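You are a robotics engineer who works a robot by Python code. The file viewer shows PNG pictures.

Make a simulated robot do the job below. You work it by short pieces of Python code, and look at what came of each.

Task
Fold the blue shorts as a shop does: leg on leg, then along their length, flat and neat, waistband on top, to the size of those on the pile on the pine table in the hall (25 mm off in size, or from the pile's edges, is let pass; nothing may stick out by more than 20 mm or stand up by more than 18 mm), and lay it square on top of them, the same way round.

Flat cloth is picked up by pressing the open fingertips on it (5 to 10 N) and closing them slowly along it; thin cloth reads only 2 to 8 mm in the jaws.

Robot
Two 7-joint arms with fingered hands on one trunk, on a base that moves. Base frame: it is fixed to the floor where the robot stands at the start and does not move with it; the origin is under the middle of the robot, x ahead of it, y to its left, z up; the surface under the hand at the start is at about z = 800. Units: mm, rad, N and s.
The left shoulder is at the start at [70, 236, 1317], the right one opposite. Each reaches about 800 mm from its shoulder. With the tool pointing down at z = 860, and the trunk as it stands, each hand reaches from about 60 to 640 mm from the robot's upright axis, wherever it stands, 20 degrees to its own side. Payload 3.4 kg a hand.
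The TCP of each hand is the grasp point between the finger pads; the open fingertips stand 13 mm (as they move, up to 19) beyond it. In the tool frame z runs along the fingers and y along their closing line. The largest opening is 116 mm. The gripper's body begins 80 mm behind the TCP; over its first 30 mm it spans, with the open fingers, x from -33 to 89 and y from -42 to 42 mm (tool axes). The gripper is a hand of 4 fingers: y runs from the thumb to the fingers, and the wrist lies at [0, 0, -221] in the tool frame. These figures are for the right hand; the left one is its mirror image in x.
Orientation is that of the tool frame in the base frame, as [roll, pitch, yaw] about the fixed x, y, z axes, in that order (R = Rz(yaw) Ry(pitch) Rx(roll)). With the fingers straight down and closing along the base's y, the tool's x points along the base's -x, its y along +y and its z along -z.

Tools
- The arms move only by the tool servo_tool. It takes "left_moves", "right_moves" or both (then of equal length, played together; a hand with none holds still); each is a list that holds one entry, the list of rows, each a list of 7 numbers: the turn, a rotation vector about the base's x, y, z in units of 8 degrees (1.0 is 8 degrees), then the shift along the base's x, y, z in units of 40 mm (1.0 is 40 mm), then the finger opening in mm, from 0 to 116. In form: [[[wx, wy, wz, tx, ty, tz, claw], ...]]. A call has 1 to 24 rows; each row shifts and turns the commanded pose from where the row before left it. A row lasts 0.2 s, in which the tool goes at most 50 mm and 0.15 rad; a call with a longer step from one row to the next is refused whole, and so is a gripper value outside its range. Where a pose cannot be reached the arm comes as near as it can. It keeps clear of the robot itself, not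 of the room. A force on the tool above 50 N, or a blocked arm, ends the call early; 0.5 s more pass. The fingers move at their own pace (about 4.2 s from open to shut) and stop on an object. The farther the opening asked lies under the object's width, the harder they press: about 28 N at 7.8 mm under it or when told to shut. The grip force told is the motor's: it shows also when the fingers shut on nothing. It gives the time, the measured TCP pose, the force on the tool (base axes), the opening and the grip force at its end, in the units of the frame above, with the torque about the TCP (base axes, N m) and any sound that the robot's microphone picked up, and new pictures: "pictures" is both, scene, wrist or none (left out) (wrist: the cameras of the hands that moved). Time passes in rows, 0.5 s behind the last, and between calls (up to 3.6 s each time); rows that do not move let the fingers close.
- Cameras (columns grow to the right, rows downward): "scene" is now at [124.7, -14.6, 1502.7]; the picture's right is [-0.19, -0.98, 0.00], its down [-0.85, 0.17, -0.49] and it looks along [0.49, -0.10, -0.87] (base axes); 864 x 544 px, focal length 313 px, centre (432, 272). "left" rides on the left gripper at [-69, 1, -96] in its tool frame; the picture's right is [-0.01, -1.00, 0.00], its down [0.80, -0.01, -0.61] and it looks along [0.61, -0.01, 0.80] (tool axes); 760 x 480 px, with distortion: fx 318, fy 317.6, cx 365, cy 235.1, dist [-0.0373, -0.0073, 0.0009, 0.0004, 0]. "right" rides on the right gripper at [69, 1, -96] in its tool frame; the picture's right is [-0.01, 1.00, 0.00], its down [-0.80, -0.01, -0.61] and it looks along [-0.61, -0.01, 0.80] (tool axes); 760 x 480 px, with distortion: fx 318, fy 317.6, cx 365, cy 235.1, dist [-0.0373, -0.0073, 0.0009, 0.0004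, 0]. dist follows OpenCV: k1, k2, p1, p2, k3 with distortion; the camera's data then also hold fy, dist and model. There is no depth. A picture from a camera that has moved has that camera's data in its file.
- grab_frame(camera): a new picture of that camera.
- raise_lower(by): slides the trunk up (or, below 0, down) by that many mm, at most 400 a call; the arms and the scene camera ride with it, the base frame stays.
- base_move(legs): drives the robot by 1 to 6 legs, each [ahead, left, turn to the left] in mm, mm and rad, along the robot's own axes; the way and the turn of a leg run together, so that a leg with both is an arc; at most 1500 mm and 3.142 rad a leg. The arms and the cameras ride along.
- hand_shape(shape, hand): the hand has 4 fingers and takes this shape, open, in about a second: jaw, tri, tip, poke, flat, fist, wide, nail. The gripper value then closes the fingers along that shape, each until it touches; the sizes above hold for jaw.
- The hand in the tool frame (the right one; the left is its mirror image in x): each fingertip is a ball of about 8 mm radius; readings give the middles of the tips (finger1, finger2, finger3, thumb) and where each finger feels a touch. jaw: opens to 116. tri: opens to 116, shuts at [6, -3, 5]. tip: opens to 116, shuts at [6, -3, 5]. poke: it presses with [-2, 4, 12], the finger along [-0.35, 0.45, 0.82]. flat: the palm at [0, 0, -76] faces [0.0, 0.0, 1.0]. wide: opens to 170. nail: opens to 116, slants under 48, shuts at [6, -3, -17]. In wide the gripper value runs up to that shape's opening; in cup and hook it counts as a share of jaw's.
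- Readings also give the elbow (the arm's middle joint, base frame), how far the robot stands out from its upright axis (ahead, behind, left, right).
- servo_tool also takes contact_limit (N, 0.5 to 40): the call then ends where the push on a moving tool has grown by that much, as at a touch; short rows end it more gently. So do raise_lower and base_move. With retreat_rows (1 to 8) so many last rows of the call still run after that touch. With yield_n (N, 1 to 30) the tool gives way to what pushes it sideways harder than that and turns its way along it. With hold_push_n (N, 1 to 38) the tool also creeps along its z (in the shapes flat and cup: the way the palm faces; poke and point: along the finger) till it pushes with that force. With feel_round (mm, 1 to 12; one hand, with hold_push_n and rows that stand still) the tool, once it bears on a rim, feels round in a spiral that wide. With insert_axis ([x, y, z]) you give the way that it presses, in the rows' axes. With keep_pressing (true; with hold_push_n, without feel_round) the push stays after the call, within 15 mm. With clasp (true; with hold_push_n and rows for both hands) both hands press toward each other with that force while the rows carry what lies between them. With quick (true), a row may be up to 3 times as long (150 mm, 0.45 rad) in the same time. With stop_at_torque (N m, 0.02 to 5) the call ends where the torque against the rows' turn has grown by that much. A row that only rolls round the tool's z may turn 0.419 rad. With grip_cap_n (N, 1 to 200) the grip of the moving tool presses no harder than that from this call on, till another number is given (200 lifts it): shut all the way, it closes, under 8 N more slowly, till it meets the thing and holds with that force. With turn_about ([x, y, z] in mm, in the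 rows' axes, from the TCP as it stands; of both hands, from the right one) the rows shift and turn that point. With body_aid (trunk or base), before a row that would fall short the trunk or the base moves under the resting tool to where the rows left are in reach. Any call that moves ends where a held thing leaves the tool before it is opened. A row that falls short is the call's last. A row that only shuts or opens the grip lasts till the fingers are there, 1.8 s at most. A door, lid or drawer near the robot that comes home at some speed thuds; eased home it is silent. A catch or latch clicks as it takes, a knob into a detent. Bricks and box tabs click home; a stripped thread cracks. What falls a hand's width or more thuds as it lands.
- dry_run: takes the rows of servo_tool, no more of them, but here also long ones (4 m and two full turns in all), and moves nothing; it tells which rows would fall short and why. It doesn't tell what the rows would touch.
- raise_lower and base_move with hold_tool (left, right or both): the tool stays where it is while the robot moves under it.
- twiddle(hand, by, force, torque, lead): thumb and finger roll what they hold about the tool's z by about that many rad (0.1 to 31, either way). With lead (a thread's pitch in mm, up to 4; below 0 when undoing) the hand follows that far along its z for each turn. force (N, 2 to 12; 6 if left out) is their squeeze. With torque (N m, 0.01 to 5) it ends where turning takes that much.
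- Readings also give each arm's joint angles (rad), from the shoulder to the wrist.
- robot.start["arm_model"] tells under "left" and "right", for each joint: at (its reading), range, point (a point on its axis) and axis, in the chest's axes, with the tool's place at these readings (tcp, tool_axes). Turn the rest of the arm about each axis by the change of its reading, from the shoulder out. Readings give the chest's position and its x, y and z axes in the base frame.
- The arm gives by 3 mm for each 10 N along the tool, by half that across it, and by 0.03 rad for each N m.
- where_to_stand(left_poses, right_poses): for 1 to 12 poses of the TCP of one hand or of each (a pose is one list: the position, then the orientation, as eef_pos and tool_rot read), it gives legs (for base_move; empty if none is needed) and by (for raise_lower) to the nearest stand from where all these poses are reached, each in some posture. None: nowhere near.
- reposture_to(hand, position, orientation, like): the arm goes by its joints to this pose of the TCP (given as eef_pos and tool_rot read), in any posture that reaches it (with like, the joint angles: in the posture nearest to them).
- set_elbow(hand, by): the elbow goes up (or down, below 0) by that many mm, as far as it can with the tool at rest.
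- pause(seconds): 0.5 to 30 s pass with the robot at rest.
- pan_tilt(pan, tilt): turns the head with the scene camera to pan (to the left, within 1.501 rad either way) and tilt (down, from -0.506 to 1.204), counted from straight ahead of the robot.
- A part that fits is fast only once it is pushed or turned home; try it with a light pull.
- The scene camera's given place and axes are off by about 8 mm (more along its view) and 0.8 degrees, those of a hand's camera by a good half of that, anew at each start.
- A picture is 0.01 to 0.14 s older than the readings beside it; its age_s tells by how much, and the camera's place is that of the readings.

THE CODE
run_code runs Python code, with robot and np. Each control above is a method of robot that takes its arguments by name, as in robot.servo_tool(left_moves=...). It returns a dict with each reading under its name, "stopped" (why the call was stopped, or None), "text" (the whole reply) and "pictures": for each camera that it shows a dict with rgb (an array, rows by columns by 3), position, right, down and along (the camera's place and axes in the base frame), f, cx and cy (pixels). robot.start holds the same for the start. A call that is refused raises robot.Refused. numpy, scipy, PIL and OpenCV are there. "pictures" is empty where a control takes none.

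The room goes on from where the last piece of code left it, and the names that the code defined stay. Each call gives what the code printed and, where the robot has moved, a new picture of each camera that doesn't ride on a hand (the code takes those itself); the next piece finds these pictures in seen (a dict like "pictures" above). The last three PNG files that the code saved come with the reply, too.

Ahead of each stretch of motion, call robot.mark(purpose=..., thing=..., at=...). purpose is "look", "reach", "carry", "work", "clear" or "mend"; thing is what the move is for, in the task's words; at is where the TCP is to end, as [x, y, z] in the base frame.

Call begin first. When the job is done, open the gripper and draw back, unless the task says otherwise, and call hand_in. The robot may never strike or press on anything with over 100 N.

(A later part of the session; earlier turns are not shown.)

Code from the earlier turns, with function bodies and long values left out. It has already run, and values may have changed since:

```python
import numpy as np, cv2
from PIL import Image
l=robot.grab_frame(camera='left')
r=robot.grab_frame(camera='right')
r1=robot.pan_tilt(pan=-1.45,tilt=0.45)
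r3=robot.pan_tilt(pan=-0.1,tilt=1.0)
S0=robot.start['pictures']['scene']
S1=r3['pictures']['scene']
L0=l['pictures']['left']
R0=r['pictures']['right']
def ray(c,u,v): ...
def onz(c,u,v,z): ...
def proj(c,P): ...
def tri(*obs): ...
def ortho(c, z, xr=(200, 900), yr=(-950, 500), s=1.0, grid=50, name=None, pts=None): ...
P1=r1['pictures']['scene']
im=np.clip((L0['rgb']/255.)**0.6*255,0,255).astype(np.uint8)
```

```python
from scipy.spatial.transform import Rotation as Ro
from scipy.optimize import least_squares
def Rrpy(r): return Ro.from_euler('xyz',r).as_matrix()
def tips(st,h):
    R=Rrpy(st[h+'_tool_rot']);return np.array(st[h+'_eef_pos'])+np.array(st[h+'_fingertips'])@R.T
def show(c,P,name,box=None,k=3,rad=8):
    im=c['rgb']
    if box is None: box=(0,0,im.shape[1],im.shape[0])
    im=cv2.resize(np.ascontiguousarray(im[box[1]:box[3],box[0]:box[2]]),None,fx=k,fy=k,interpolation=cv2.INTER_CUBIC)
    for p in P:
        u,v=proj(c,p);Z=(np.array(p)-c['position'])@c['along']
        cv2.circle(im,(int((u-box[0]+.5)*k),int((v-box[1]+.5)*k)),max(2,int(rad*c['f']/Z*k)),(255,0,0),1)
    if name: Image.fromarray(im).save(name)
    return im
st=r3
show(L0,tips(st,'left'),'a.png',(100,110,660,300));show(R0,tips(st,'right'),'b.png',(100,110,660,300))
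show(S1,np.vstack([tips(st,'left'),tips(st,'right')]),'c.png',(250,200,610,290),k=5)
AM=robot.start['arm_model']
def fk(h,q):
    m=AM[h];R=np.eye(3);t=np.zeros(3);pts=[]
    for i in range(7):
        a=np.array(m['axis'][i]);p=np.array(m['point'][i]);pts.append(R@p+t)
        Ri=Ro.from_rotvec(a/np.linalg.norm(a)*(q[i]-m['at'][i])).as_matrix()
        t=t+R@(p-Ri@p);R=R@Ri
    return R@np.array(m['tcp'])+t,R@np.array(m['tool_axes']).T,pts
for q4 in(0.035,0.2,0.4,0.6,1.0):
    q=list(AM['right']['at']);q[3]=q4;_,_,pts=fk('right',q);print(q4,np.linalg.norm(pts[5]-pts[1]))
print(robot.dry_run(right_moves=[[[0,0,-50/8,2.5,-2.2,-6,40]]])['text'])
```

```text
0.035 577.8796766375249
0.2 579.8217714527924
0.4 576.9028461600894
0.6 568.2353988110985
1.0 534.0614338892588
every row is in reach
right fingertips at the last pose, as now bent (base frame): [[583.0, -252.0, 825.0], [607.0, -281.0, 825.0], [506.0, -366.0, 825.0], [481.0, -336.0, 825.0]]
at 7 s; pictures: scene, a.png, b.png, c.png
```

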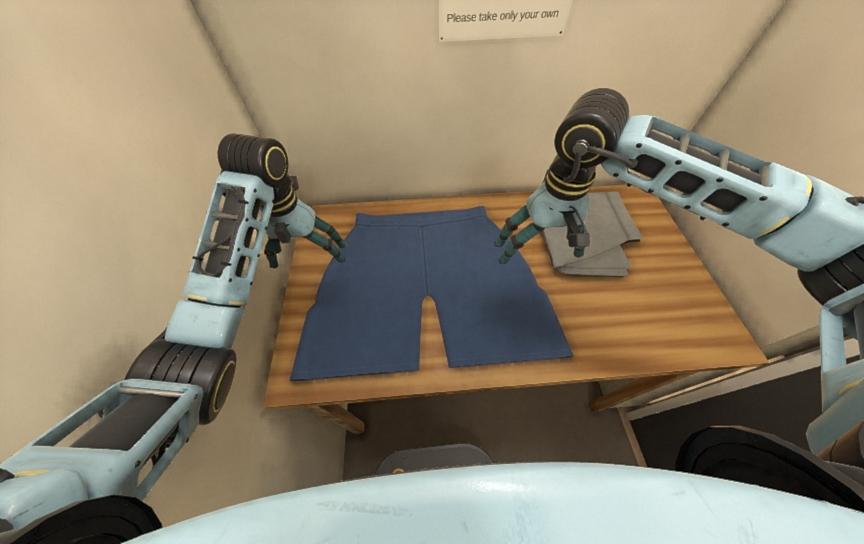

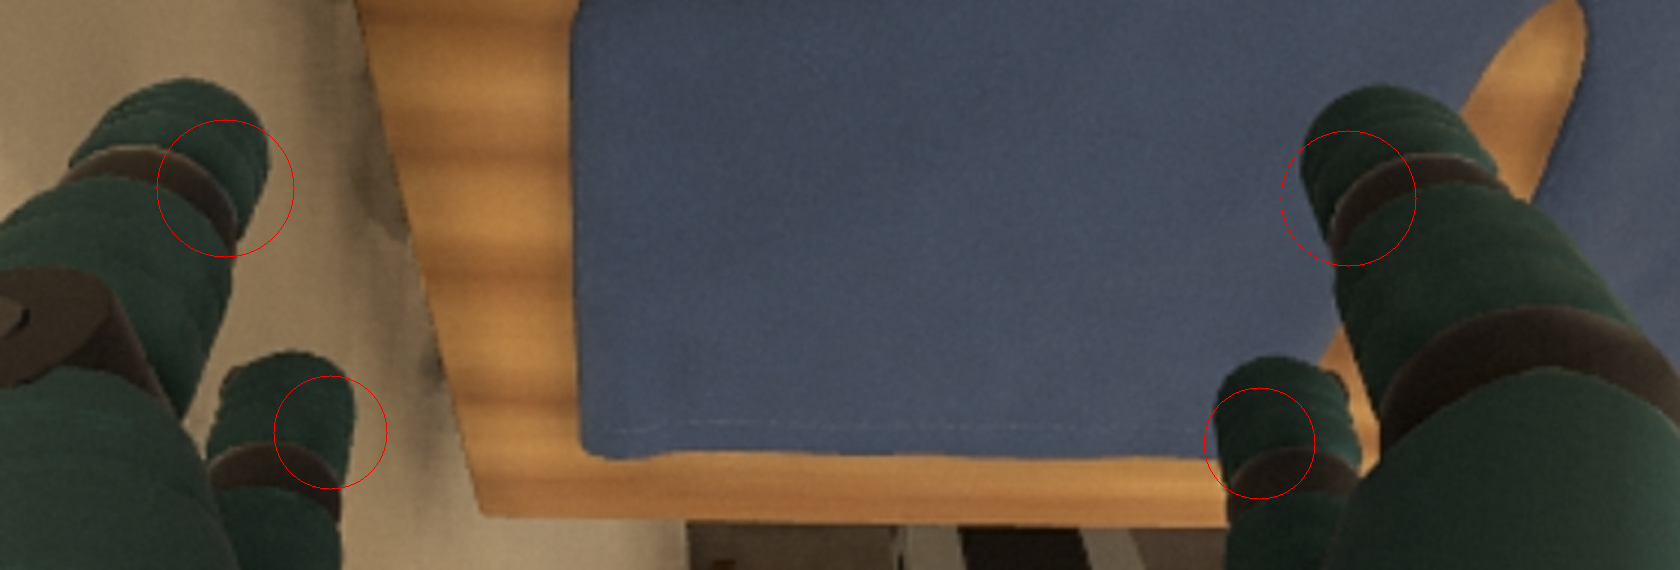

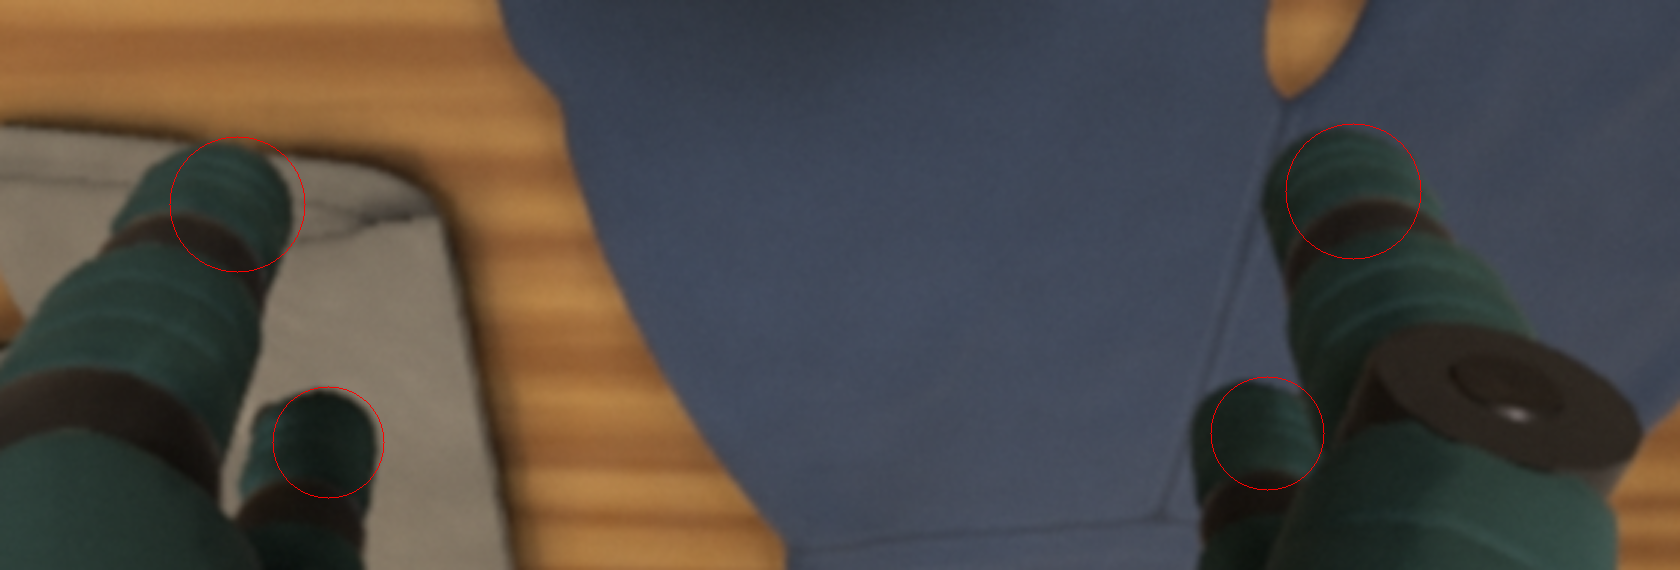

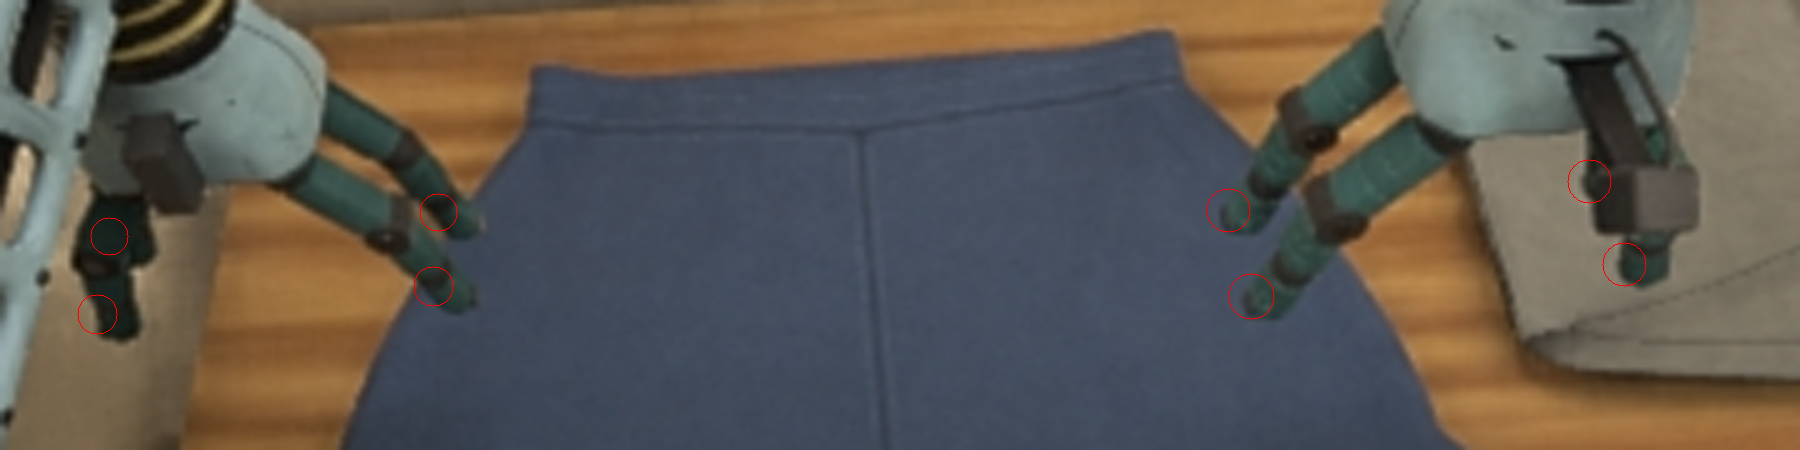

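```python
CAL={'scene':np.zeros(6),'left':np.zeros(6),'right':np.zeros(6)}
def cor(c,name,d=None):
    d=CAL[name] if d is None else d
    M=np.array([c['right'],c['down'],c['along']],float).T
    U,_,Vt=np.linalg.svd(M);M=U@Vt
    o=dict(c);o['position']=np.array(c['position'])+M@d[:3]
    M2=M@Ro.from_rotvec(np.radians(d[3:])).as_matrix()
    o['right'],o['down'],o['along']=M2[:,0],M2[:,1],M2[:,2];return o
def near(c,P,uvs):
    u,v=proj(c,P);return [(P[np.argmin((u-a)**2+(v-b)**2)],a,b) for a,b in uvs]
TL,TR=tips(st,'left'),tips(st,'right')
known=[]
for P,a,b in near(L0,TL,[(164.5,160.2),(198.5,245.5),(556.8,161.8),(523.5,247.5)]): known.append((L0,'left',P,a,b,2.5))
for P,a,b in near(R0,TR,[(174.5,179.5),(206.8,258.5),(543.5,174.5),(515.5,254.8)]): known.append((R0,'right',P,a,b,2.5))
for P,a,b in near(S1,np.vstack([TL,TR]),[(342.5,243.5),(341.1,258.3),(273.5,263.5),(497.5,242.3),(502.1,259.1),(578.1,252.5)]): known.append((S1,'scene',P,a,b,0.8))
# features picked from the z=800 ortho views (x,y) per camera
def px(c,x,y): u,v=proj(c,[x,y,800.]);return float(u),float(v)
def oxy(j,i): return 900-i/1.2,500-j/1.2
F={'crotch':[(S1,'scene',*px(S1,*oxy(642,466))),(L0,'left',*px(L0,*oxy(633,453))),(R0,'right',*px(R0,*oxy(632,460)))],
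'hemL':[(S1,'scene',*px(S1,*oxy(257,684))),(L0,'left',*px(L0,*oxy(241,686)))],
'tabFL':[(S1,'scene',*px(S1,*oxy(200,744))),(L0,'left',*px(L0,*oxy(181,732)))],
'waistR':[(S1,'scene',*px(S1,*oxy(885,112))),(R0,'right',*px(R0,*oxy(877,96)))],
'seam':[(S1,'scene',*px(S1,*oxy(646,189))),(R0,'right',*px(R0,*oxy(633,174)))],
'notchR':[(S1,'scene',*px(S1,*oxy(1003,486))),(R0,'right',*px(R0,*oxy(997,482)))],
'notchL':[(S1,'scene',*px(S1,*oxy(281,483))),(L0,'left',*px(L0,*oxy(264,473)))]}
names=list(F)
def res(x):
    cal={'scene':x[:6],'left':x[6:12],'right':x[12:18]};z=x[18];out=[]
    out+=list(cal['scene']/np.array([5,5,8,.6,.6,.6]));out+=list(cal['left']/np.array([3,3,4,.35,.35,.35]));out+=list(cal['right']/np.array([3,3,4,.35,.35,.35]));out.append((z-800)/10)
    for c,n,P,a,b,sg in known:
        u,v=proj(cor(c,n,cal[n]),P);out+=[(u-a)/sg,(v-b)/sg]
    for i,k in enumerate(names):
        P=np.array([x[19+2*i],x[20+2*i],z+(0 if k[:3]=='tab' else 3)])
        for c,n,a,b in F[k]:
            u,v=proj(cor(c,n,cal[n]),P);out+=[(u-a)/0.8,(v-b)/0.8]
    return np.array(out,float)
x0=np.r_[np.zeros(18),800,np.concatenate([onz(F[k][0][0],*F[k][0][2:],800)[:2] for k in names])]
sol=least_squares(res,x0);x=sol.x
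CAL={'scene':x[:6],'left':x[6:12],'right':x[12:18]}
print({k:v.round(2) for k,v in CAL.items()},'z',x[18],'cost',sol.cost)
for i,k in enumerate(names):print(k,x[19+2*i:21+2*i].round(1))
ortho(cor(S1,'scene'),x[18]+3,xr=(250,900),yr=(-420,400),s=2,name='a.png')
Lc=cor(L0,'left')
for u,v in[(399,290),(403,290),(421,290),(462,290),(478,290),(412,430),(416,430),(443,430)]:
    o,d=ray(Lc,u,v);print(u,v,[round(o[1]+d[1]/d[0]*(xx-o[0])) for xx in(50,0,-50,-100)])
print('wall',[onz(Lc,u,v,0).round() for u,v in[(330,288),(329,350)]],[onz(cor(S1,'scene'),u,v,0).round() for u,v in[(347,440),(346,460)]])
```

```text
{'scene': array([-0.38,  3.14, -5.19,  0.44, -0.6 ,  0.2 ]), 'left': array([ 0.49,  3.17,  5.68, -0.21,  0.12,  0.27]), 'right': array([ 2.15, -0.18, -0.67,  0.12, -0.06,  0.13])} z 799.8716677351713 cost 14.999667491159414
crotch [515.5 -26. ]
hemL [328.  296.1]
tabFL [283.8 347.1]
waistR [ 813.7 -229.4]
seam [750.  -28.2]
notchR [ 496.  -327.8]
notchL [500.6 277.1]
399 290 [129, 121, 113, 105]
403 290 [119, 111, 102, 94]
421 290 [78, 66, 54, 41]
462 290 [-16, -37, -58, -79]
478 290 [-53, -78, -102, -127]
412 430 [134, 127, 119, 112]
416 430 [127, 120, 112, 104]
443 430 [85, 73, 62, 50]
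wall [array([-587.,  374.,    0.]), array([-1134.,   414.,     0.])] [array([289., 358.,   0.]), array([215., 359.,   0.])]
at 7 s; pictures: a.png
```

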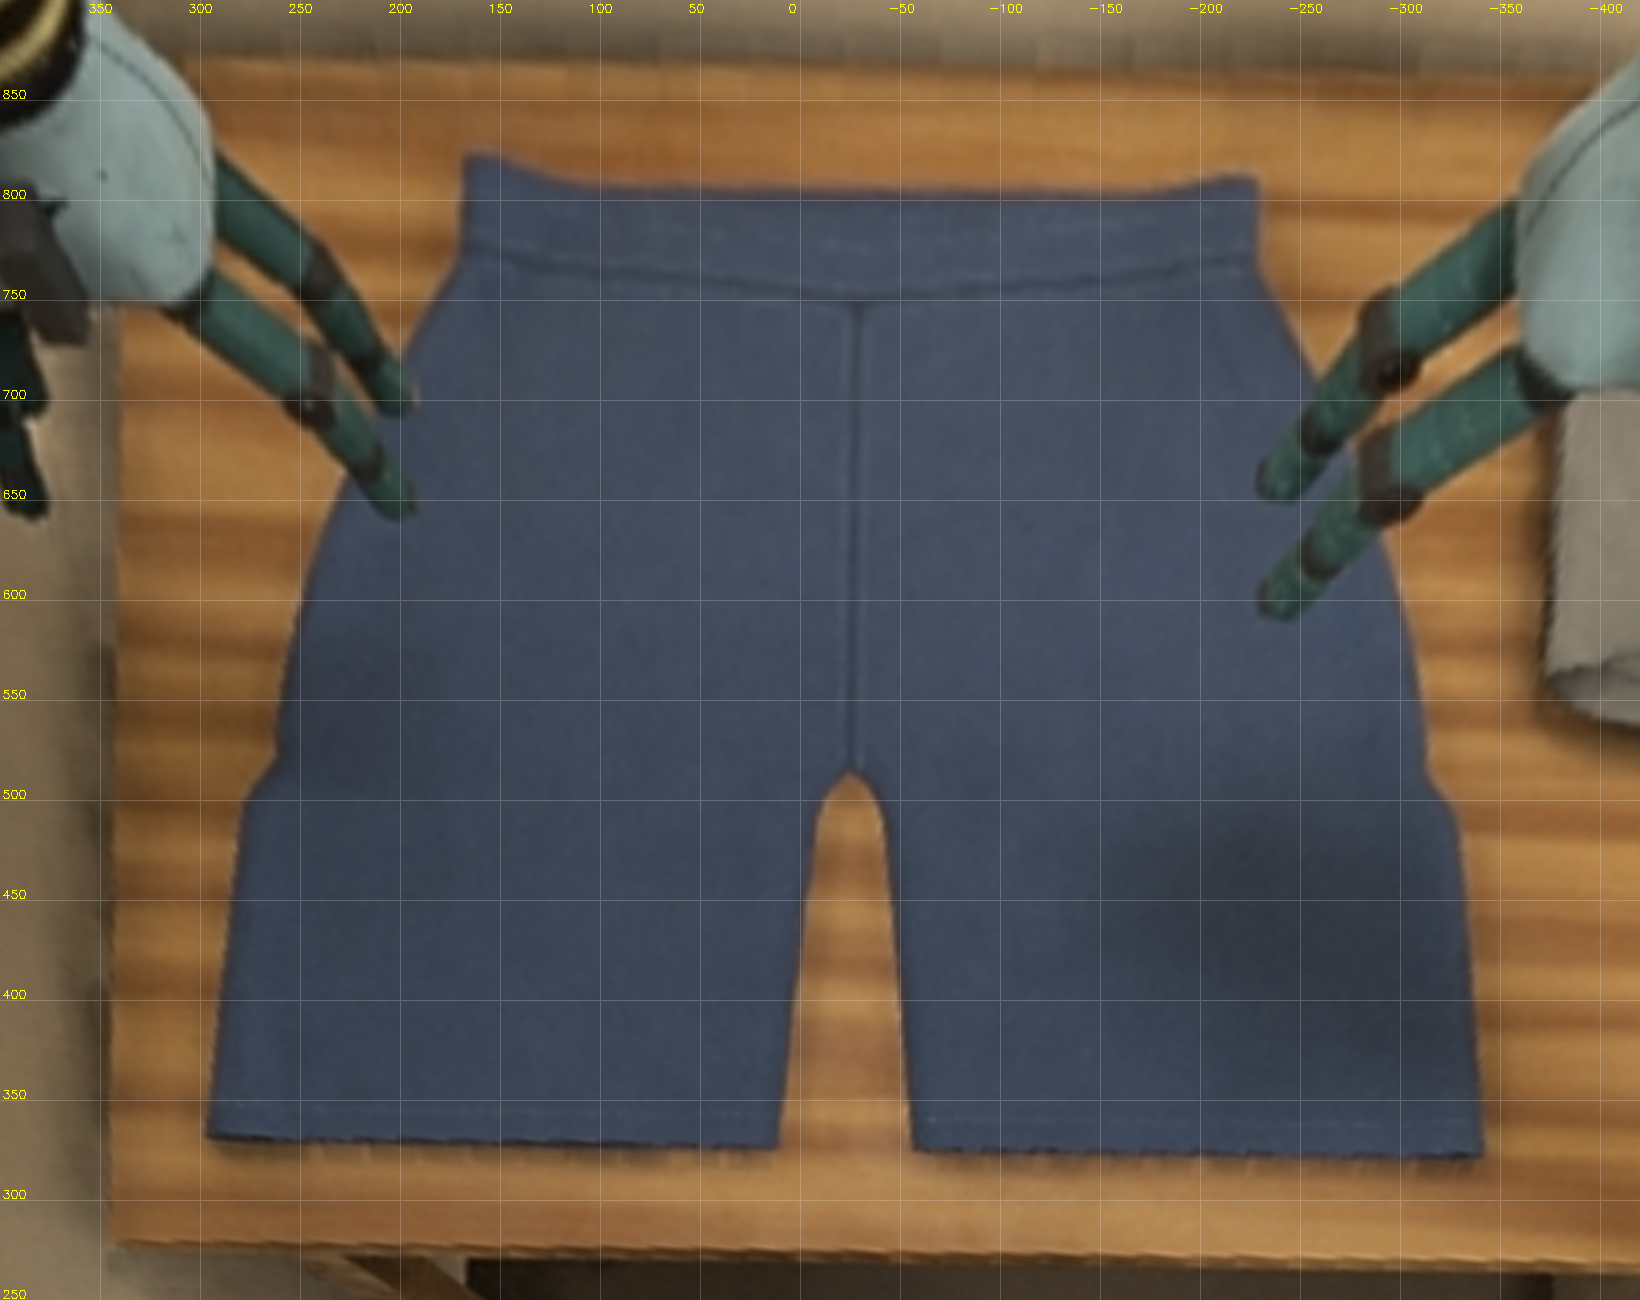

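```python
def Rz(a): return Ro.from_euler('z',a,degrees=True).as_matrix()
def Rx(a): return Ro.from_euler('x',a,degrees=True).as_matrix()
def Ry(a): return Ro.from_euler('y',a,degrees=True).as_matrix()
D=np.diag([-1.,1,-1])
def pose(h,s=None):
    s=s or st; return np.array(s[h+'_eef_pos'],float),Rrpy(s[h+'_tool_rot'])
def row(a,b,claw): return list(np.degrees(Ro.from_matrix(b[1]@a[1].T).as_rotvec())/8)+list((np.array(b[0])-a[0])/40)+[float(claw)]
def virt(P,base,dz=0):
    # world pose as it would stand to the robot at 'base', put onto the robot's present stand
    b0=st['robot x, y, heading'];R=Rz(np.degrees(b0[2])-base[2])
    return R@(np.array(P[0],float)-[base[0],base[1],dz])+[b0[0],b0[1],0],R@P[1]
def dry(Ls=None,Rs=None,base=None,dz=0,claw=36,short=True):
    kw={}
    for h,Ps in(('left',Ls),('right',Rs)):
        if Ps is None: continue
        a=pose(h);rows=[]
        for P in Ps:
            b=virt(P,base,dz) if base is not None else P
            rows.append(row(a,b,claw));a=b
        kw[h+'_moves']=[rows]
    t=robot.dry_run(**kw)['text']
    return '\n'.join(x for x in t.split('\n') if 'fingertips' not in x) if short else t
for z in(815,900,950,1000,1050):
    out=[]
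    for xx in(130,170,210,250):
        t=dry(Ls=[((400,60,z),Rz(-40)@D),((xx,-80,z),Rz(-40)@D)],Rs=[((560,-300,900),D),((560,-300,900),D)])
        out.append((xx,'ok' if t.startswith('every') else t[:170]))
    print(z,out)
```

```text
815 [(130, 'ok'), (170, 'ok'), (210, 'ok'), (250, 'ok')]
900 [(130, 'ok'), (170, 'ok'), (210, 'ok'), (250, 'ok')]
950 [(130, "left hand would fall short: row 2 (row 2: the arm would meet the robot's body; short by 45.0 mm and 0.0 rad; the last pose is in reach with the trunk moved by 50.0 mm; wi"), (170, 'ok'), (210, 'ok'), (250, 'ok')]
1000 [(130, "left hand would fall short: row 2 (row 2: the arm would meet the robot's body; short by 45.0 mm and 0.0 rad; the last pose is in reach with the trunk moved by 100.0 mm; w"), (170, 'ok'), (210, 'ok'), (250, 'ok')]
1050 [(130, "left hand would fall short: row 2 (row 2: the arm would meet the robot's body; short by 45.0 mm and 0.0 rad; no clear posture reaches the last pose from here; it does wit"), (170, 'ok'), (210, 'ok'), (250, 'ok')]
at 7 s; pictures: scene
```

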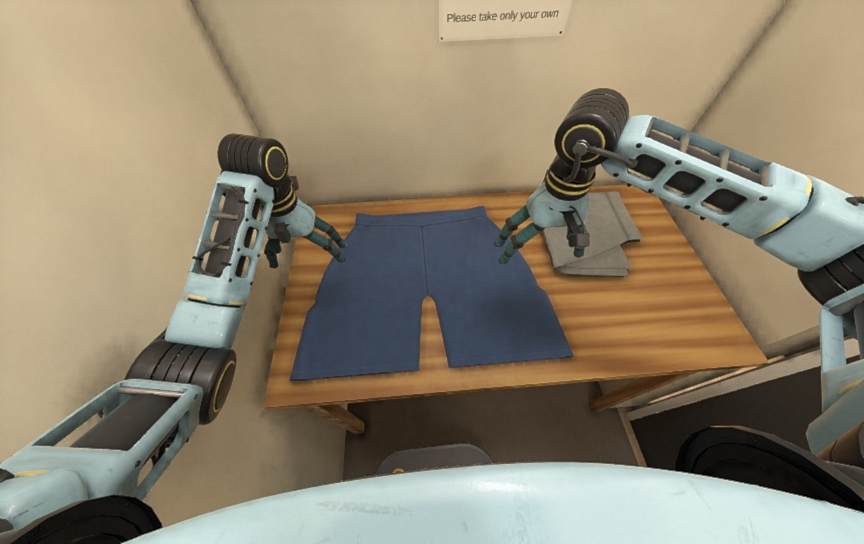

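```python
def T(p,rx=0,ry=0,rz=0): return (np.array(p,float),Rx(rx)@Ry(ry)@Rz(rz)@D)
B1=(180,-130,55);
for dz in(0,-50,-80):
    print('dz',dz,dry(Ls=[T((420,240,920)),T((355,261,815)),T((355,180,900),10),T((355,10,960),20)],Rs=[T((760,100,920)),T((790,135,812)),T((790,80,870),10),T((790,-45,920),20,-20)],base=B1,dz=dz))
for B2 in[(150,-330,28),(130,-360,28),(140,-380,30)]:
  for dz in(-50,):
    print(B2,dz,dry(Ls=[T((355,10,960),20),T((353,-200,900),30),T((352,-320,825),40)],Rs=[T((790,-45,920),20,-25),T((788,-140,880),30,-25),T((785,-205,825),40,-20)],base=B2,dz=dz))
```

```text
dz 0 left hand would fall short: row 4 (row 4: the arm would meet the robot's body; short by 18.0 mm and 0.017 rad; the last pose is in reach with the trunk moved by 50.0 mm; with body_aid the robot looks for a place from which the rows are in reach)
dz -50 left hand would fall short: row 4 (row 4: the arm would meet the robot's body; short by 18.0 mm and 0.017 rad; the last pose is in reach with the trunk moved by 100.0 mm; with body_aid the robot looks for a place from which the rows are in reach)
dz -80 left hand would fall short: row 4 (row 4: the arm would meet the robot's body; short by 18.0 mm and 0.017 rad; the last pose is in reach with the trunk moved by -200.0 mm; with body_aid the robot looks for a place from which the rows are in reach)
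(150, -330, 28) -50 left hand would fall short: row 2, 3 (row 2: joint 6, 7 at its end (1 is at the shoulder); short by 66.0 mm and 0.052 rad; no clear posture reaches the last pose from here; it does with the base -71.0 mm ahead and -71.0 to the left; it does with the tool turned by [-0.471, 0.244, 0.0] rad about the base axes; with body_aid the robot looks for a place from which the rows are in reach)
(130, -360, 28) -50 left hand would fall short: row 2, 3 (row 2: joint 6, 7 at its end (1 is at the shoulder); short by 6.0 mm and 0.0 rad; no clear posture reaches the last pose from here; it does with the base -71.0 mm ahead and -71.0 to the left; it does with the tool turned by [-0.471, 0.244, 0.0] rad about the base axes; with body_aid the robot looks for a place from which the rows are in reach)
right hand would fall short: row 1, 2 (row 1: the arm is stretched; short by 23.0 mm and 0.052 rad; another posture of the arm reaches the last pose; with body_aid the robot looks for a place from which the rows are in reach)
(140, -380, 30) -50 left hand would fall short: row 3 (row 3: joint 6, 7 at its end (1 is at the shoulder); short by 118.0 mm and 0.157 rad; no clear posture reaches the last pose from here; it does with the base -71.0 mm ahead and -71.0 to the left; it does with the tool turned by [-0.227, 0.122, 0.0] rad about the base axes; with body_aid the robot looks for a place from which the rows are in reach)
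right hand would fall short: row 1 (row 1: the arm is stretched; short by 22.0 mm and 0.052 rad; another posture of the arm reaches the last pose; with body_aid the robot looks for a place from which the rows are in reach)
at 7 s; pictures: scene
```

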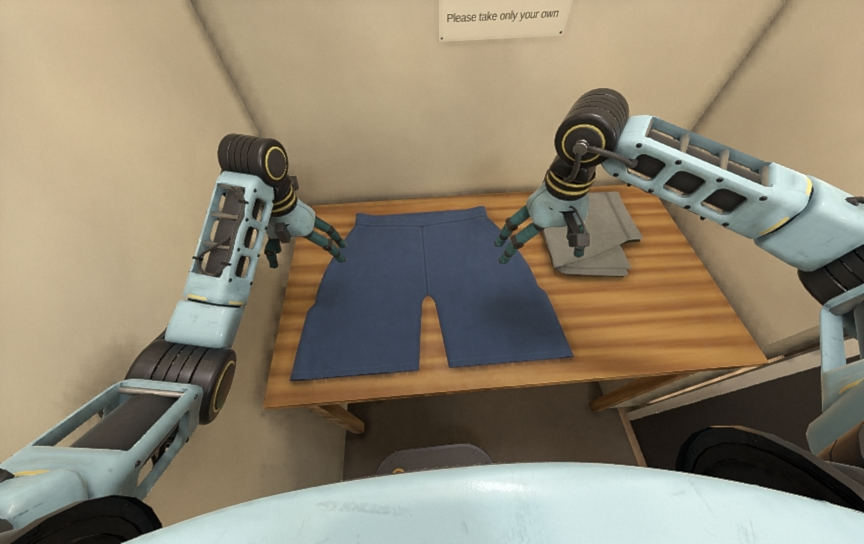

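```python
print(dry(Ls=[T((420,240,920)),T((355,261,815)),T((355,180,900)),T((355,10,980))],Rs=[T((760,100,920)),T((790,135,812)),T((790,80,870)),T((790,-45,930),10,-25)],base=B1,dz=-40))
for B2 in[(150,-300,25),(150,-330,28),(130,-300,20)]:
  for dz in(-40,):
    print(B2,dz,dry(Ls=[T((355,10,980)),T((353,-200,900)),T((352,-300,820)),T((352,-370,820),-10)],Rs=[T((790,-45,930),10,-30),T((788,-140,880),5,-25),T((785,-195,822),0,-20),T((785,-260,822),0,-20)],base=B2,dz=dz))
```

```text
every row is in reach
(150, -300, 25) -40 every row is in reach
(150, -330, 28) -40 every row is in reach
(130, -300, 20) -40 right hand would fall short: row 1, 2 (row 1: the arm is stretched; short by 27.0 mm and 0.052 rad; another posture of the arm reaches the last pose; with body_aid the robot looks for a place from which the rows are in reach)
at 7 s; pictures: scene
```

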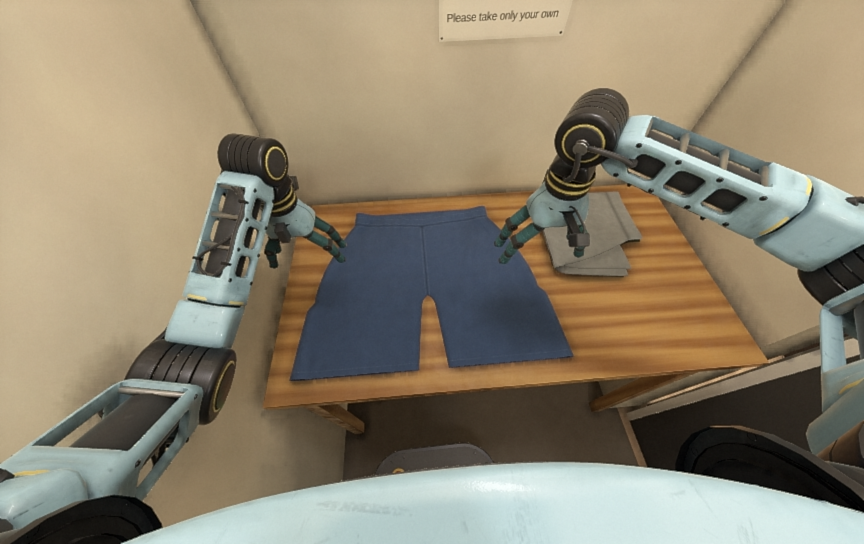

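```python
def leg(to,s=None):
    s=s or st;x,y,h=s['robot x, y, heading'];th=np.radians(to[2])-h
    d=(Rz(-np.degrees(h))@np.array([to[0]-x,to[1]-y,0]))[:2]
    if abs(th)>1e-4:
        V=np.array([[np.sin(th),-(1-np.cos(th))],[1-np.cos(th),np.sin(th)]])/th;d=np.linalg.solve(V,d)
    return [float(d[0]),float(d[1]),float(th)]
def rep(s,hands=('left','right')):
    print('t',s['time'],'stopped',s['stopped'],'base',s.get('robot x, y, heading'),'chest z',s['chest position'][2],'out',s.get('stands out'))
    for h in hands:
        print(h,s[h+'_eef_pos'],np.round(np.degrees(Ro.from_matrix(Rrpy(s[h+'_tool_rot'])@D.T).as_euler('XYZ')),1),'F',s[h+'_contact_force'],'w',s[h+'_gripper_width'],'g',s[h+'_grip_force'],'elb',s[h+'_elbow'],'q',s[h+'_joint angles'])
robot.mark(purpose="reach",thing="the left side of the blue shorts",at=[355,261,815])
st=robot.base_move(legs=[leg((90,-160,22))]);rep(st)
```

```text
t 8.5 stopped None base [89.9, -159.6, 0.38] chest z 1317.3 out [620.0, 260.0, 360.0, 520.0]
left [498.7, 235.5, 1001.7] [-0.1 -0.  22. ] F [-0.1, 0.1, -0.5] w 115.8 g 0.1 elb [214.0, 203.0, 1117.0] q [0.63, 0.236, -0.318, 1.487, 0.414, -2.018, 1.89]
right [584.4, -197.5, 1070.7] [-0.1 -0.  21.9] F [0.9, 0.6, -0.6] w 115.8 g 0.1 elb [479.0, -485.0, 1260.0] q [1.187, 0.965, -1.201, 1.946, -1.756, 1.693, 2.501]
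at 9 s; pictures: scene
```

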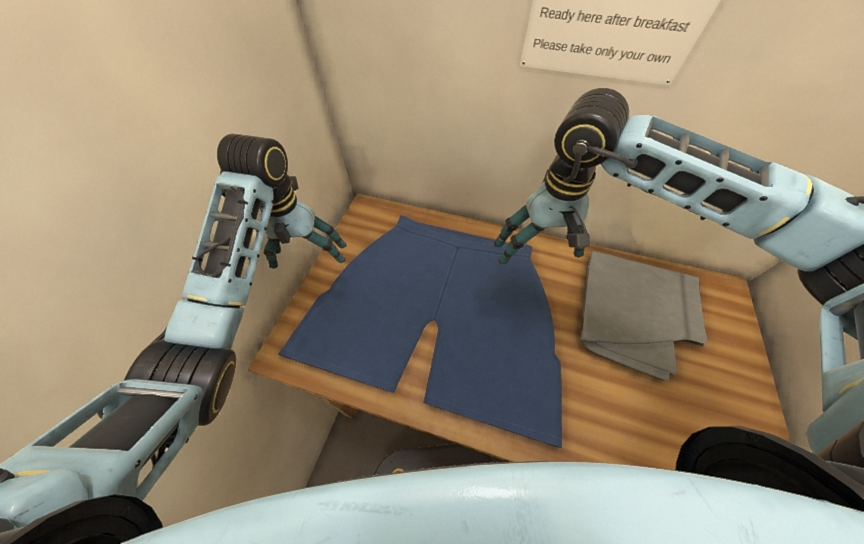

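```python
S2=seen['scene'];R2=robot.grab_frame(camera='right')['pictures']['right'];L2=robot.grab_frame(camera='left')['pictures']['left']
ortho(cor(S2,'scene'),803,xr=(250,900),yr=(-800,400),s=1.4,name='a.png')
Image.fromarray(S2['rgb']).crop((565,235,725,395)).resize((1120,1120),Image.BICUBIC).save('b.png')
Image.fromarray(R2['rgb']).save('c.png')
```

```text
at 9 s; pictures: a.png, b.png, c.png
```

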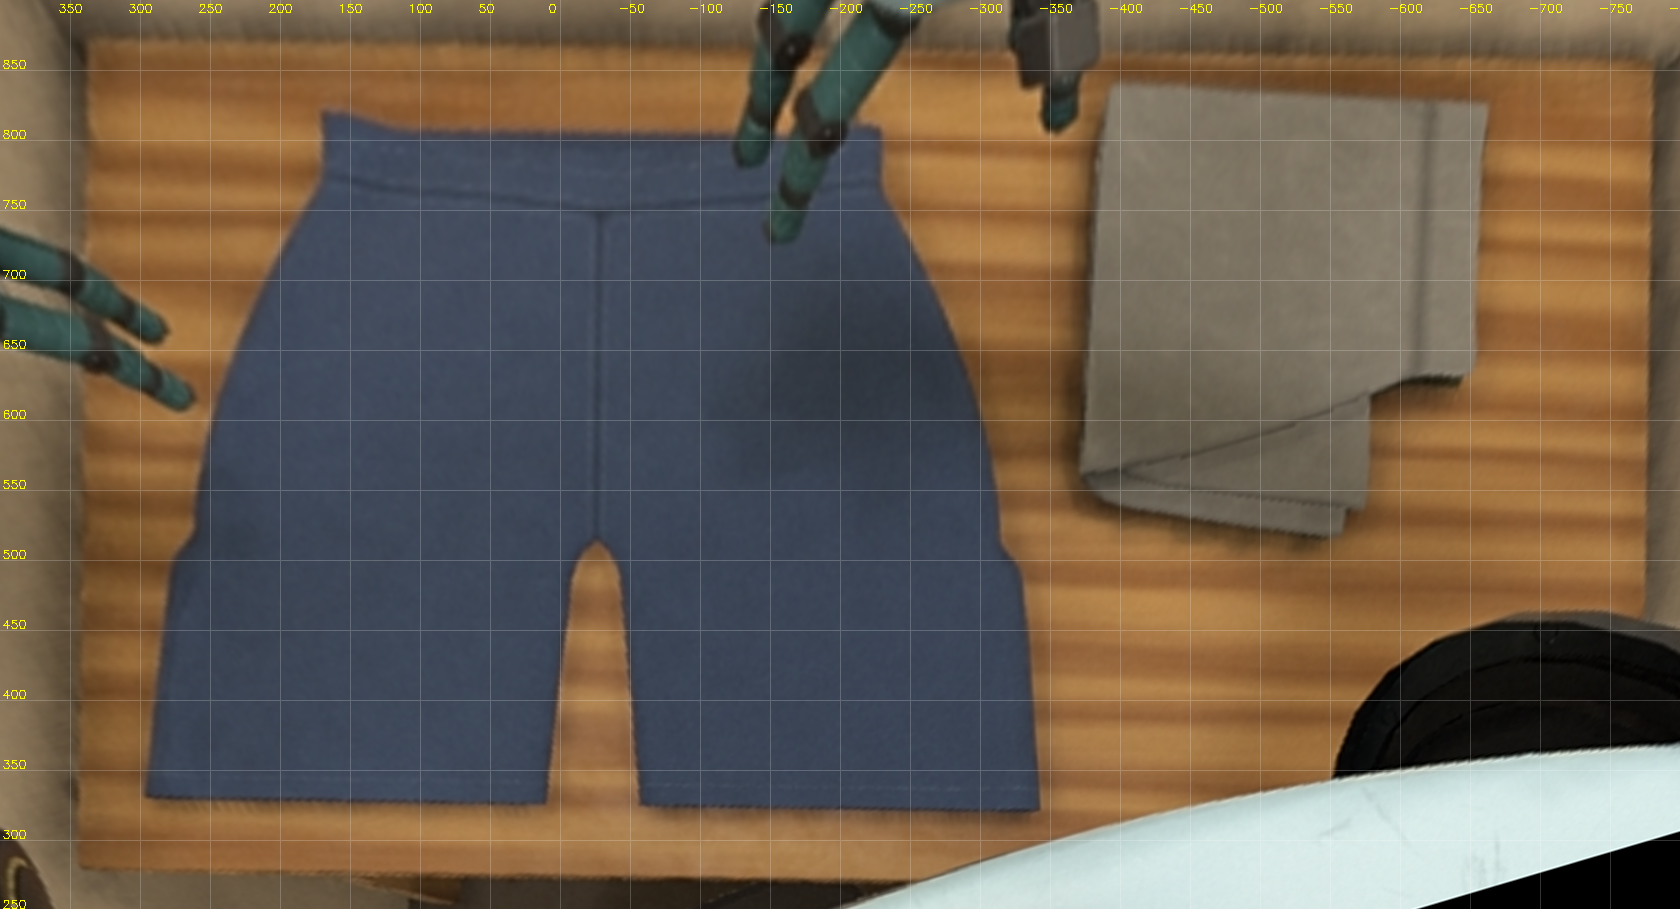

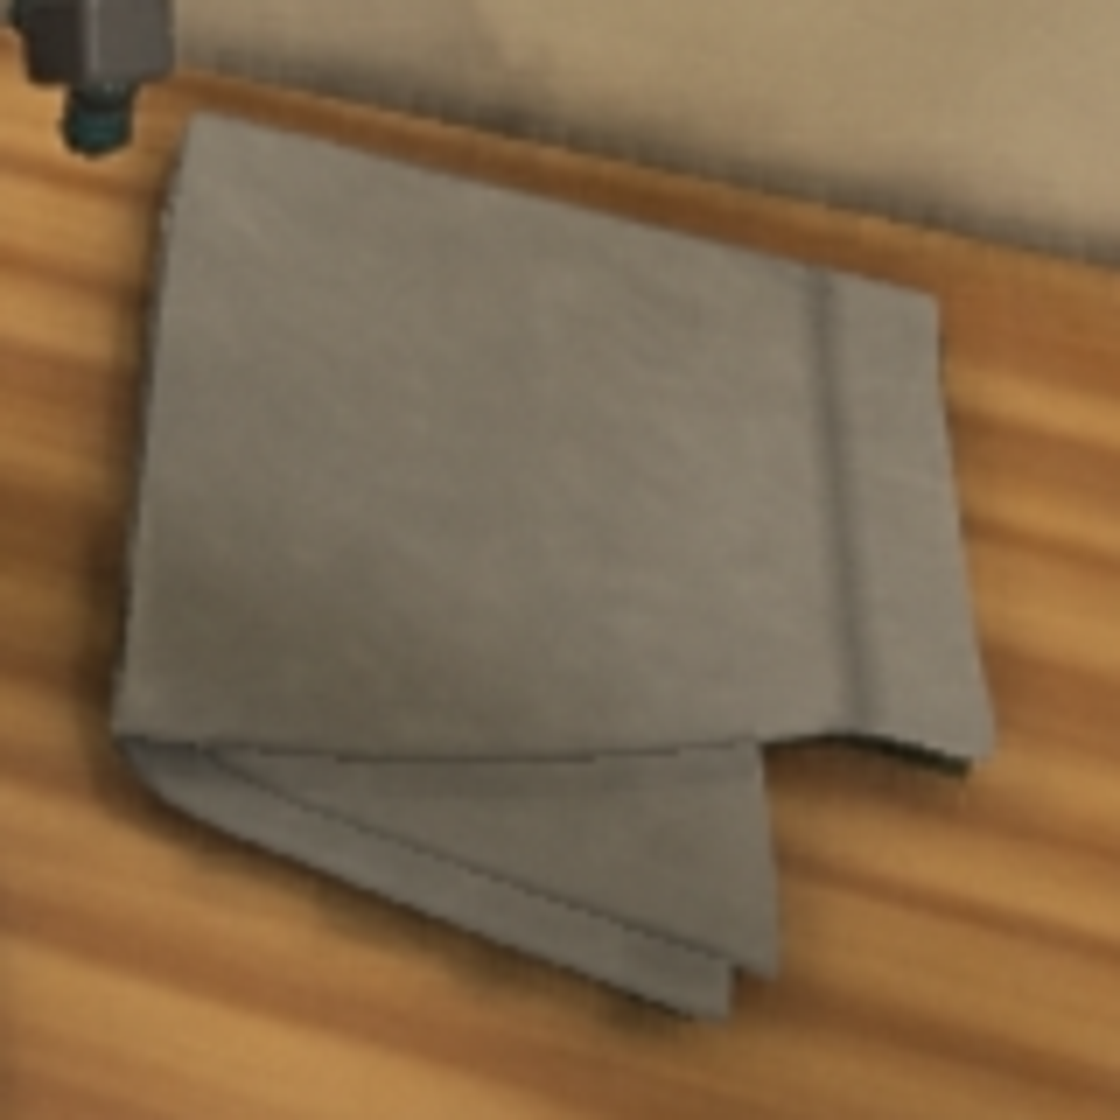

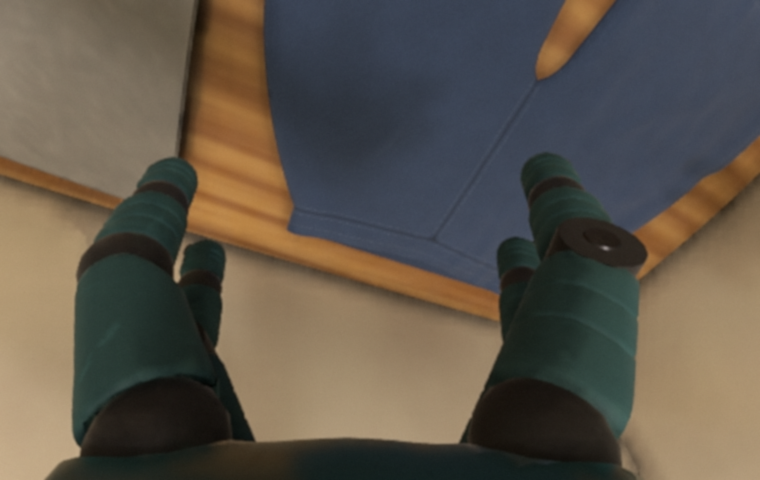

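```python
from scipy.spatial.transform import Slerp
from scipy.interpolate import PchipInterpolator
def path(h,way,claws,n,ease=True,ts=None,start=None):
    # smooth path through way points; claws: opening at each way point
    a=start or pose(h);P=[a]+list(way);C=[claws[0]]+list(claws[1:]) if len(claws)==len(P) else [st[h+'_gripper_width']]+list(claws)
    if ts is None:
        d=[max(np.linalg.norm(P[i+1][0]-P[i][0]),330*Ro.from_matrix(P[i+1][1]@P[i][1].T).magnitude(),1e-3) for i in range(len(P)-1)]
        ts=np.r_[0,np.cumsum(d)]/sum(d)
    u=np.arange(1,n+1)/n
    if ease: u=0.5*u+0.5*(0.5-0.5*np.cos(np.pi*u))
    u=np.clip(u,0,1);ts=np.array(ts,float);ts[-1]=1
    pos=PchipInterpolator(ts,np.array([p[0] for p in P]))(u);rot=Slerp(ts,Ro.from_matrix([p[1] for p in P]))(u).as_matrix();cl=np.interp(u,ts,C)
    rows=[]
    for p,R,c in zip(pos,rot,cl):
        rows.append([float(v) for v in row(a,(p,R),np.clip(c,0,116))]);a=(p,R)
    return rows
PL=virt(T((368,240,885)),B1);PR=virt(T((765,115,890)),B1)
print(PL[0],PR[0])
b0=st['robot x, y, heading'];lg=leg(B1)
for f in(0,.25,.5,.75,1):
    th=lg[2]*f;V=np.array([[np.sin(th),-(1-np.cos(th))],[1-np.cos(th),np.sin(th)]])/lg[2]
    d=Rz(np.degrees(b0[2]))[:2,:2]@V@np.array(lg[:2]);
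    print(f,(np.array(b0[:2])+d).round(),[(Rz(np.degrees(th))[:2,:2]@(P[0][:2]-b0[:2])+b0[:2]+d).round() for P in(PL,PR)])
lm=path('left',[PL],[36,36],13);rm=path('right',[PR],[36,36],13)
print(robot.dry_run(left_moves=[lm],right_moves=[rm])['text'])
```

```text
[449.90960631  46.88748961 885.        ] [ 713.50448357 -275.21768061  890.        ]
0 [  90. -160.] [array([450.,  47.]), array([ 714., -275.])]
0.25 [ 114. -157.] [array([440.,  99.]), array([ 748., -182.])]
0.5 [ 137. -151.] [array([423., 149.]), array([768., -84.])]
0.75 [ 159. -142.] [array([399., 197.]), array([774.,  16.])]
1 [ 180. -130.] [array([368., 240.]), array([765., 115.])]
every row is in reach
left fingertips at the last pose, as now bent (base frame): [[503.0, 90.0, 880.0], [471.0, 111.0, 880.0], [399.0, 1.0, 880.0], [431.0, -20.0, 880.0]]
right fingertips at the last pose, as now bent (base frame): [[735.0, -211.0, 885.0], [767.0, -232.0, 885.0], [694.0, -342.0, 884.0], [662.0, -322.0, 884.0]]
at 9 s; pictures: scene
```

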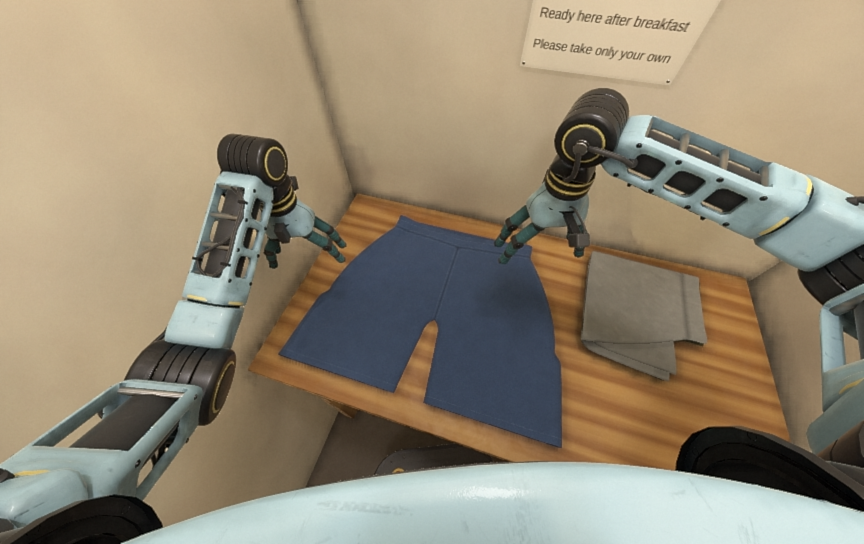

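```python
robot.mark(purpose="reach",thing="the left hem corner and waistband corner of the blue shorts",at=[355,261,815])
st=robot.servo_tool(left_moves=[lm],right_moves=[rm]);rep(st);print(st['left_fingertips'],st['right_fingertips'])
```

```text
t 12.4 stopped None base [90.1, -160.0, 0.38] chest z 1317.3 out [600.0, 260.0, 330.0, 480.0]
left [451.7, 45.7, 885.2] [  0.1   0.  -33. ] F [-0.6, 0.2, 0.3] w 34.8 g 0.2 elb [168.0, 157.0, 1071.0] q [0.377, 0.182, -0.778, 1.637, 0.393, -1.777, 1.408]
right [714.6, -276.3, 889.3] [  0.2  -0.  -33.3] F [1.0, 0.0, -0.3] w 34.5 g 0.1 elb [475.0, -448.0, 1202.0] q [0.955, 0.784, -1.225, 1.148, -1.918, 1.297, 2.869]
[[-18.5, 25.8, 5.2], [19.5, 26.3, 5.2], [18.7, -26.6, 4.6], [-18.8, -25.5, 5.2]] [[19.2, 25.3, 5.4], [-19.2, 25.8, 5.8], [-19.2, -26.0, 4.7], [19.7, -25.3, 5.2]]
at 12 s; pictures: scene
```

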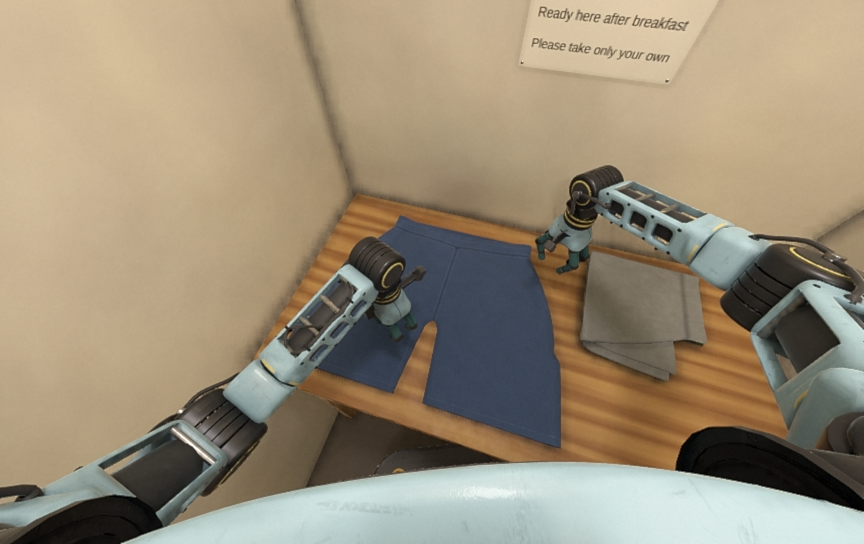

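```python
def grab(h): return robot.grab_frame(camera=h)['pictures'][h]
S3=seen['scene'];L3=grab('left');R3=grab('right')
Image.fromarray(np.vstack([L3['rgb'],R3['rgb']])).resize((1140,1440),Image.BICUBIC).save('a.png')
```

```text
at 12 s; pictures: a.png
```

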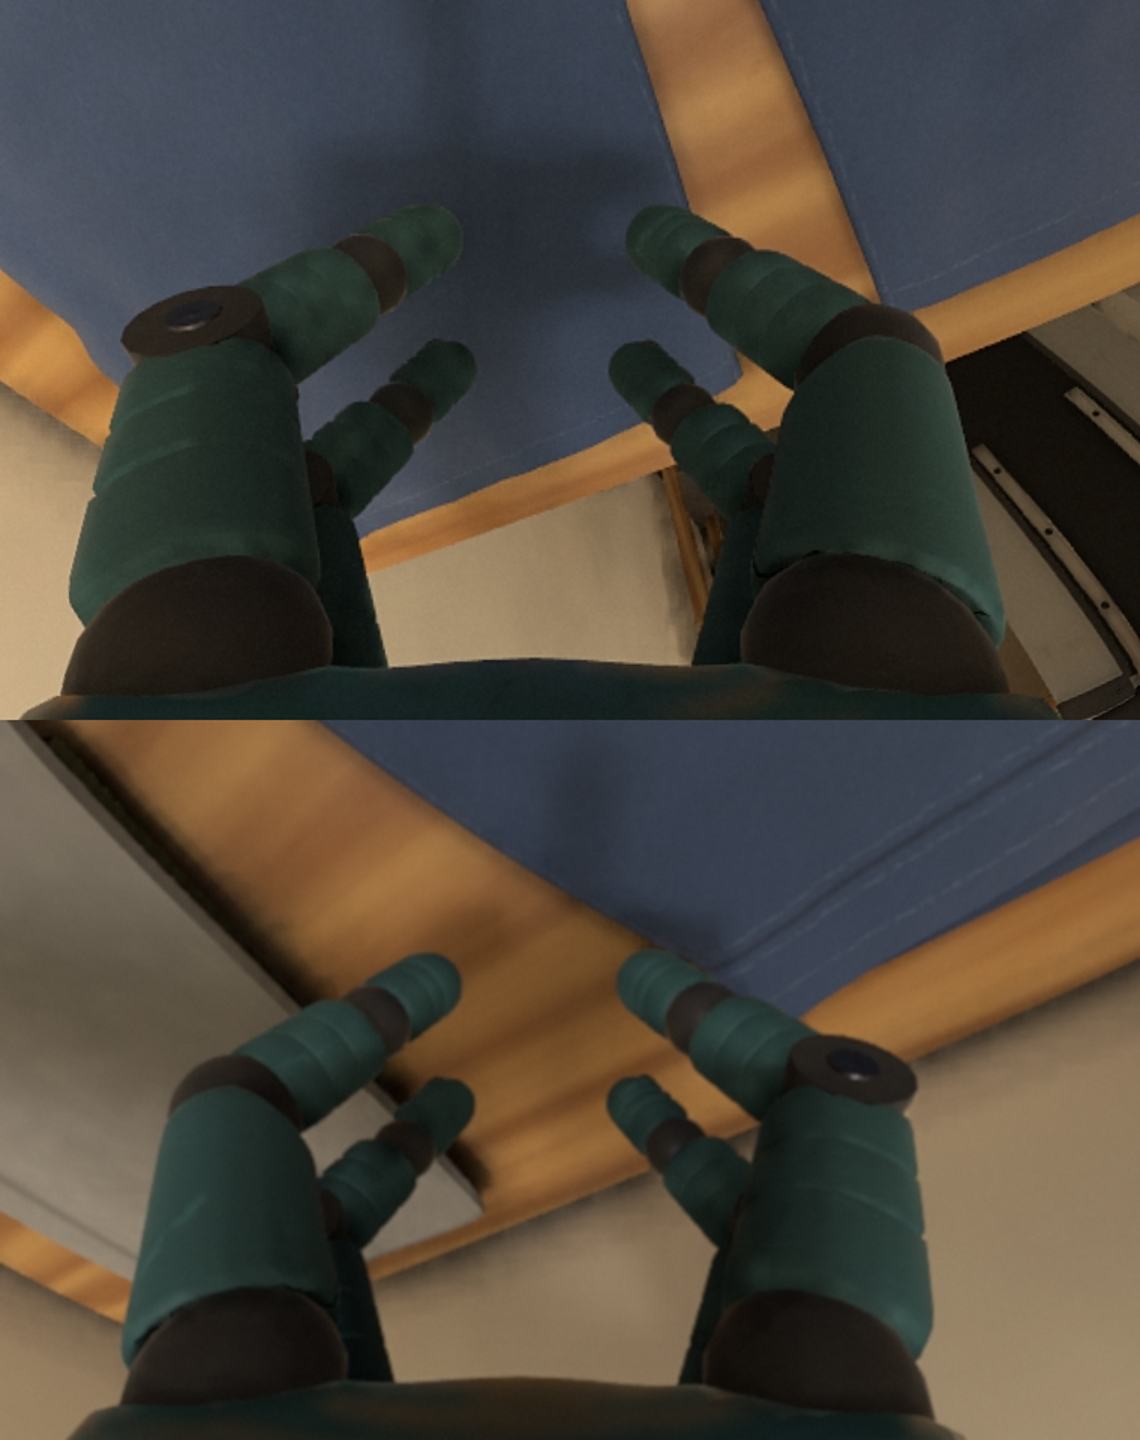

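```python
def torobot(c,b):
    R=Rz(-np.degrees(b[2]));o=dict(c);o['position']=R@(c['position']-[b[0],b[1],0])
    for k in('right','down','along'):o[k]=R@c[k]
    return o
a=torobot(cor(L0,'left'),robot.start['robot x, y, heading']);b=torobot(cor(L3,'left'),st['robot x, y, heading'])
print(tri((a,439,356.3),(b,979/1.5,449/1.5)),tri((a,475.7,356.7),(b,1071/1.5,392/1.5)))
print('pile far-left',tri((cor(S2,'scene'),592.5,251),(cor(R3,'right'),484/1.5,(1212-720)/1.5),(cor(R0,'right'),*px(R0,*oxy(1077,50)))))
print('pile near-left',tri((cor(S2,'scene'),565+112/7-.5,235+735/7-.5),(cor(S1,'scene'),520+278/8-.5,170+780/8-.5),(cor(R0,'right'),*px(R0,*oxy(1050,403)))))
print('pile far-right',tri((cor(S2,'scene'),565+938/7-.5,235+297/7-.5),(cor(S1,'scene'),520+790/8-.5,170+175/8-.5)))
print('pile hem',tri((cor(S2,'scene'),565+728/7-.5,235+1018/7-.5),(cor(S1,'scene'),520+866/8-.5,170+842/8-.5),(cor(R0,'right'),*px(R0,*oxy(1281,456)))))
```

```text
(array([-56.2,  39.4, 702.6]), [2.4, 2.4]) (array([-58.4, -44.2, 701.6]), [1.1, 1.1])
pile far-left (array([ 815.4, -382.5,  829.4]), [1.8, 0.7, 1.6])
pile near-left (array([ 550.1, -362.8,  825. ]), [0.4, 0.4, 0.5])
pile far-right (array([ 810.6, -650.2,  820.3]), [0.5, 0.5])
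pile hem (array([ 511.2, -547.5,  819.1]), [0.9, 0.4, 0.7])
at 12 s; pictures: none, as the robot has not moved
```

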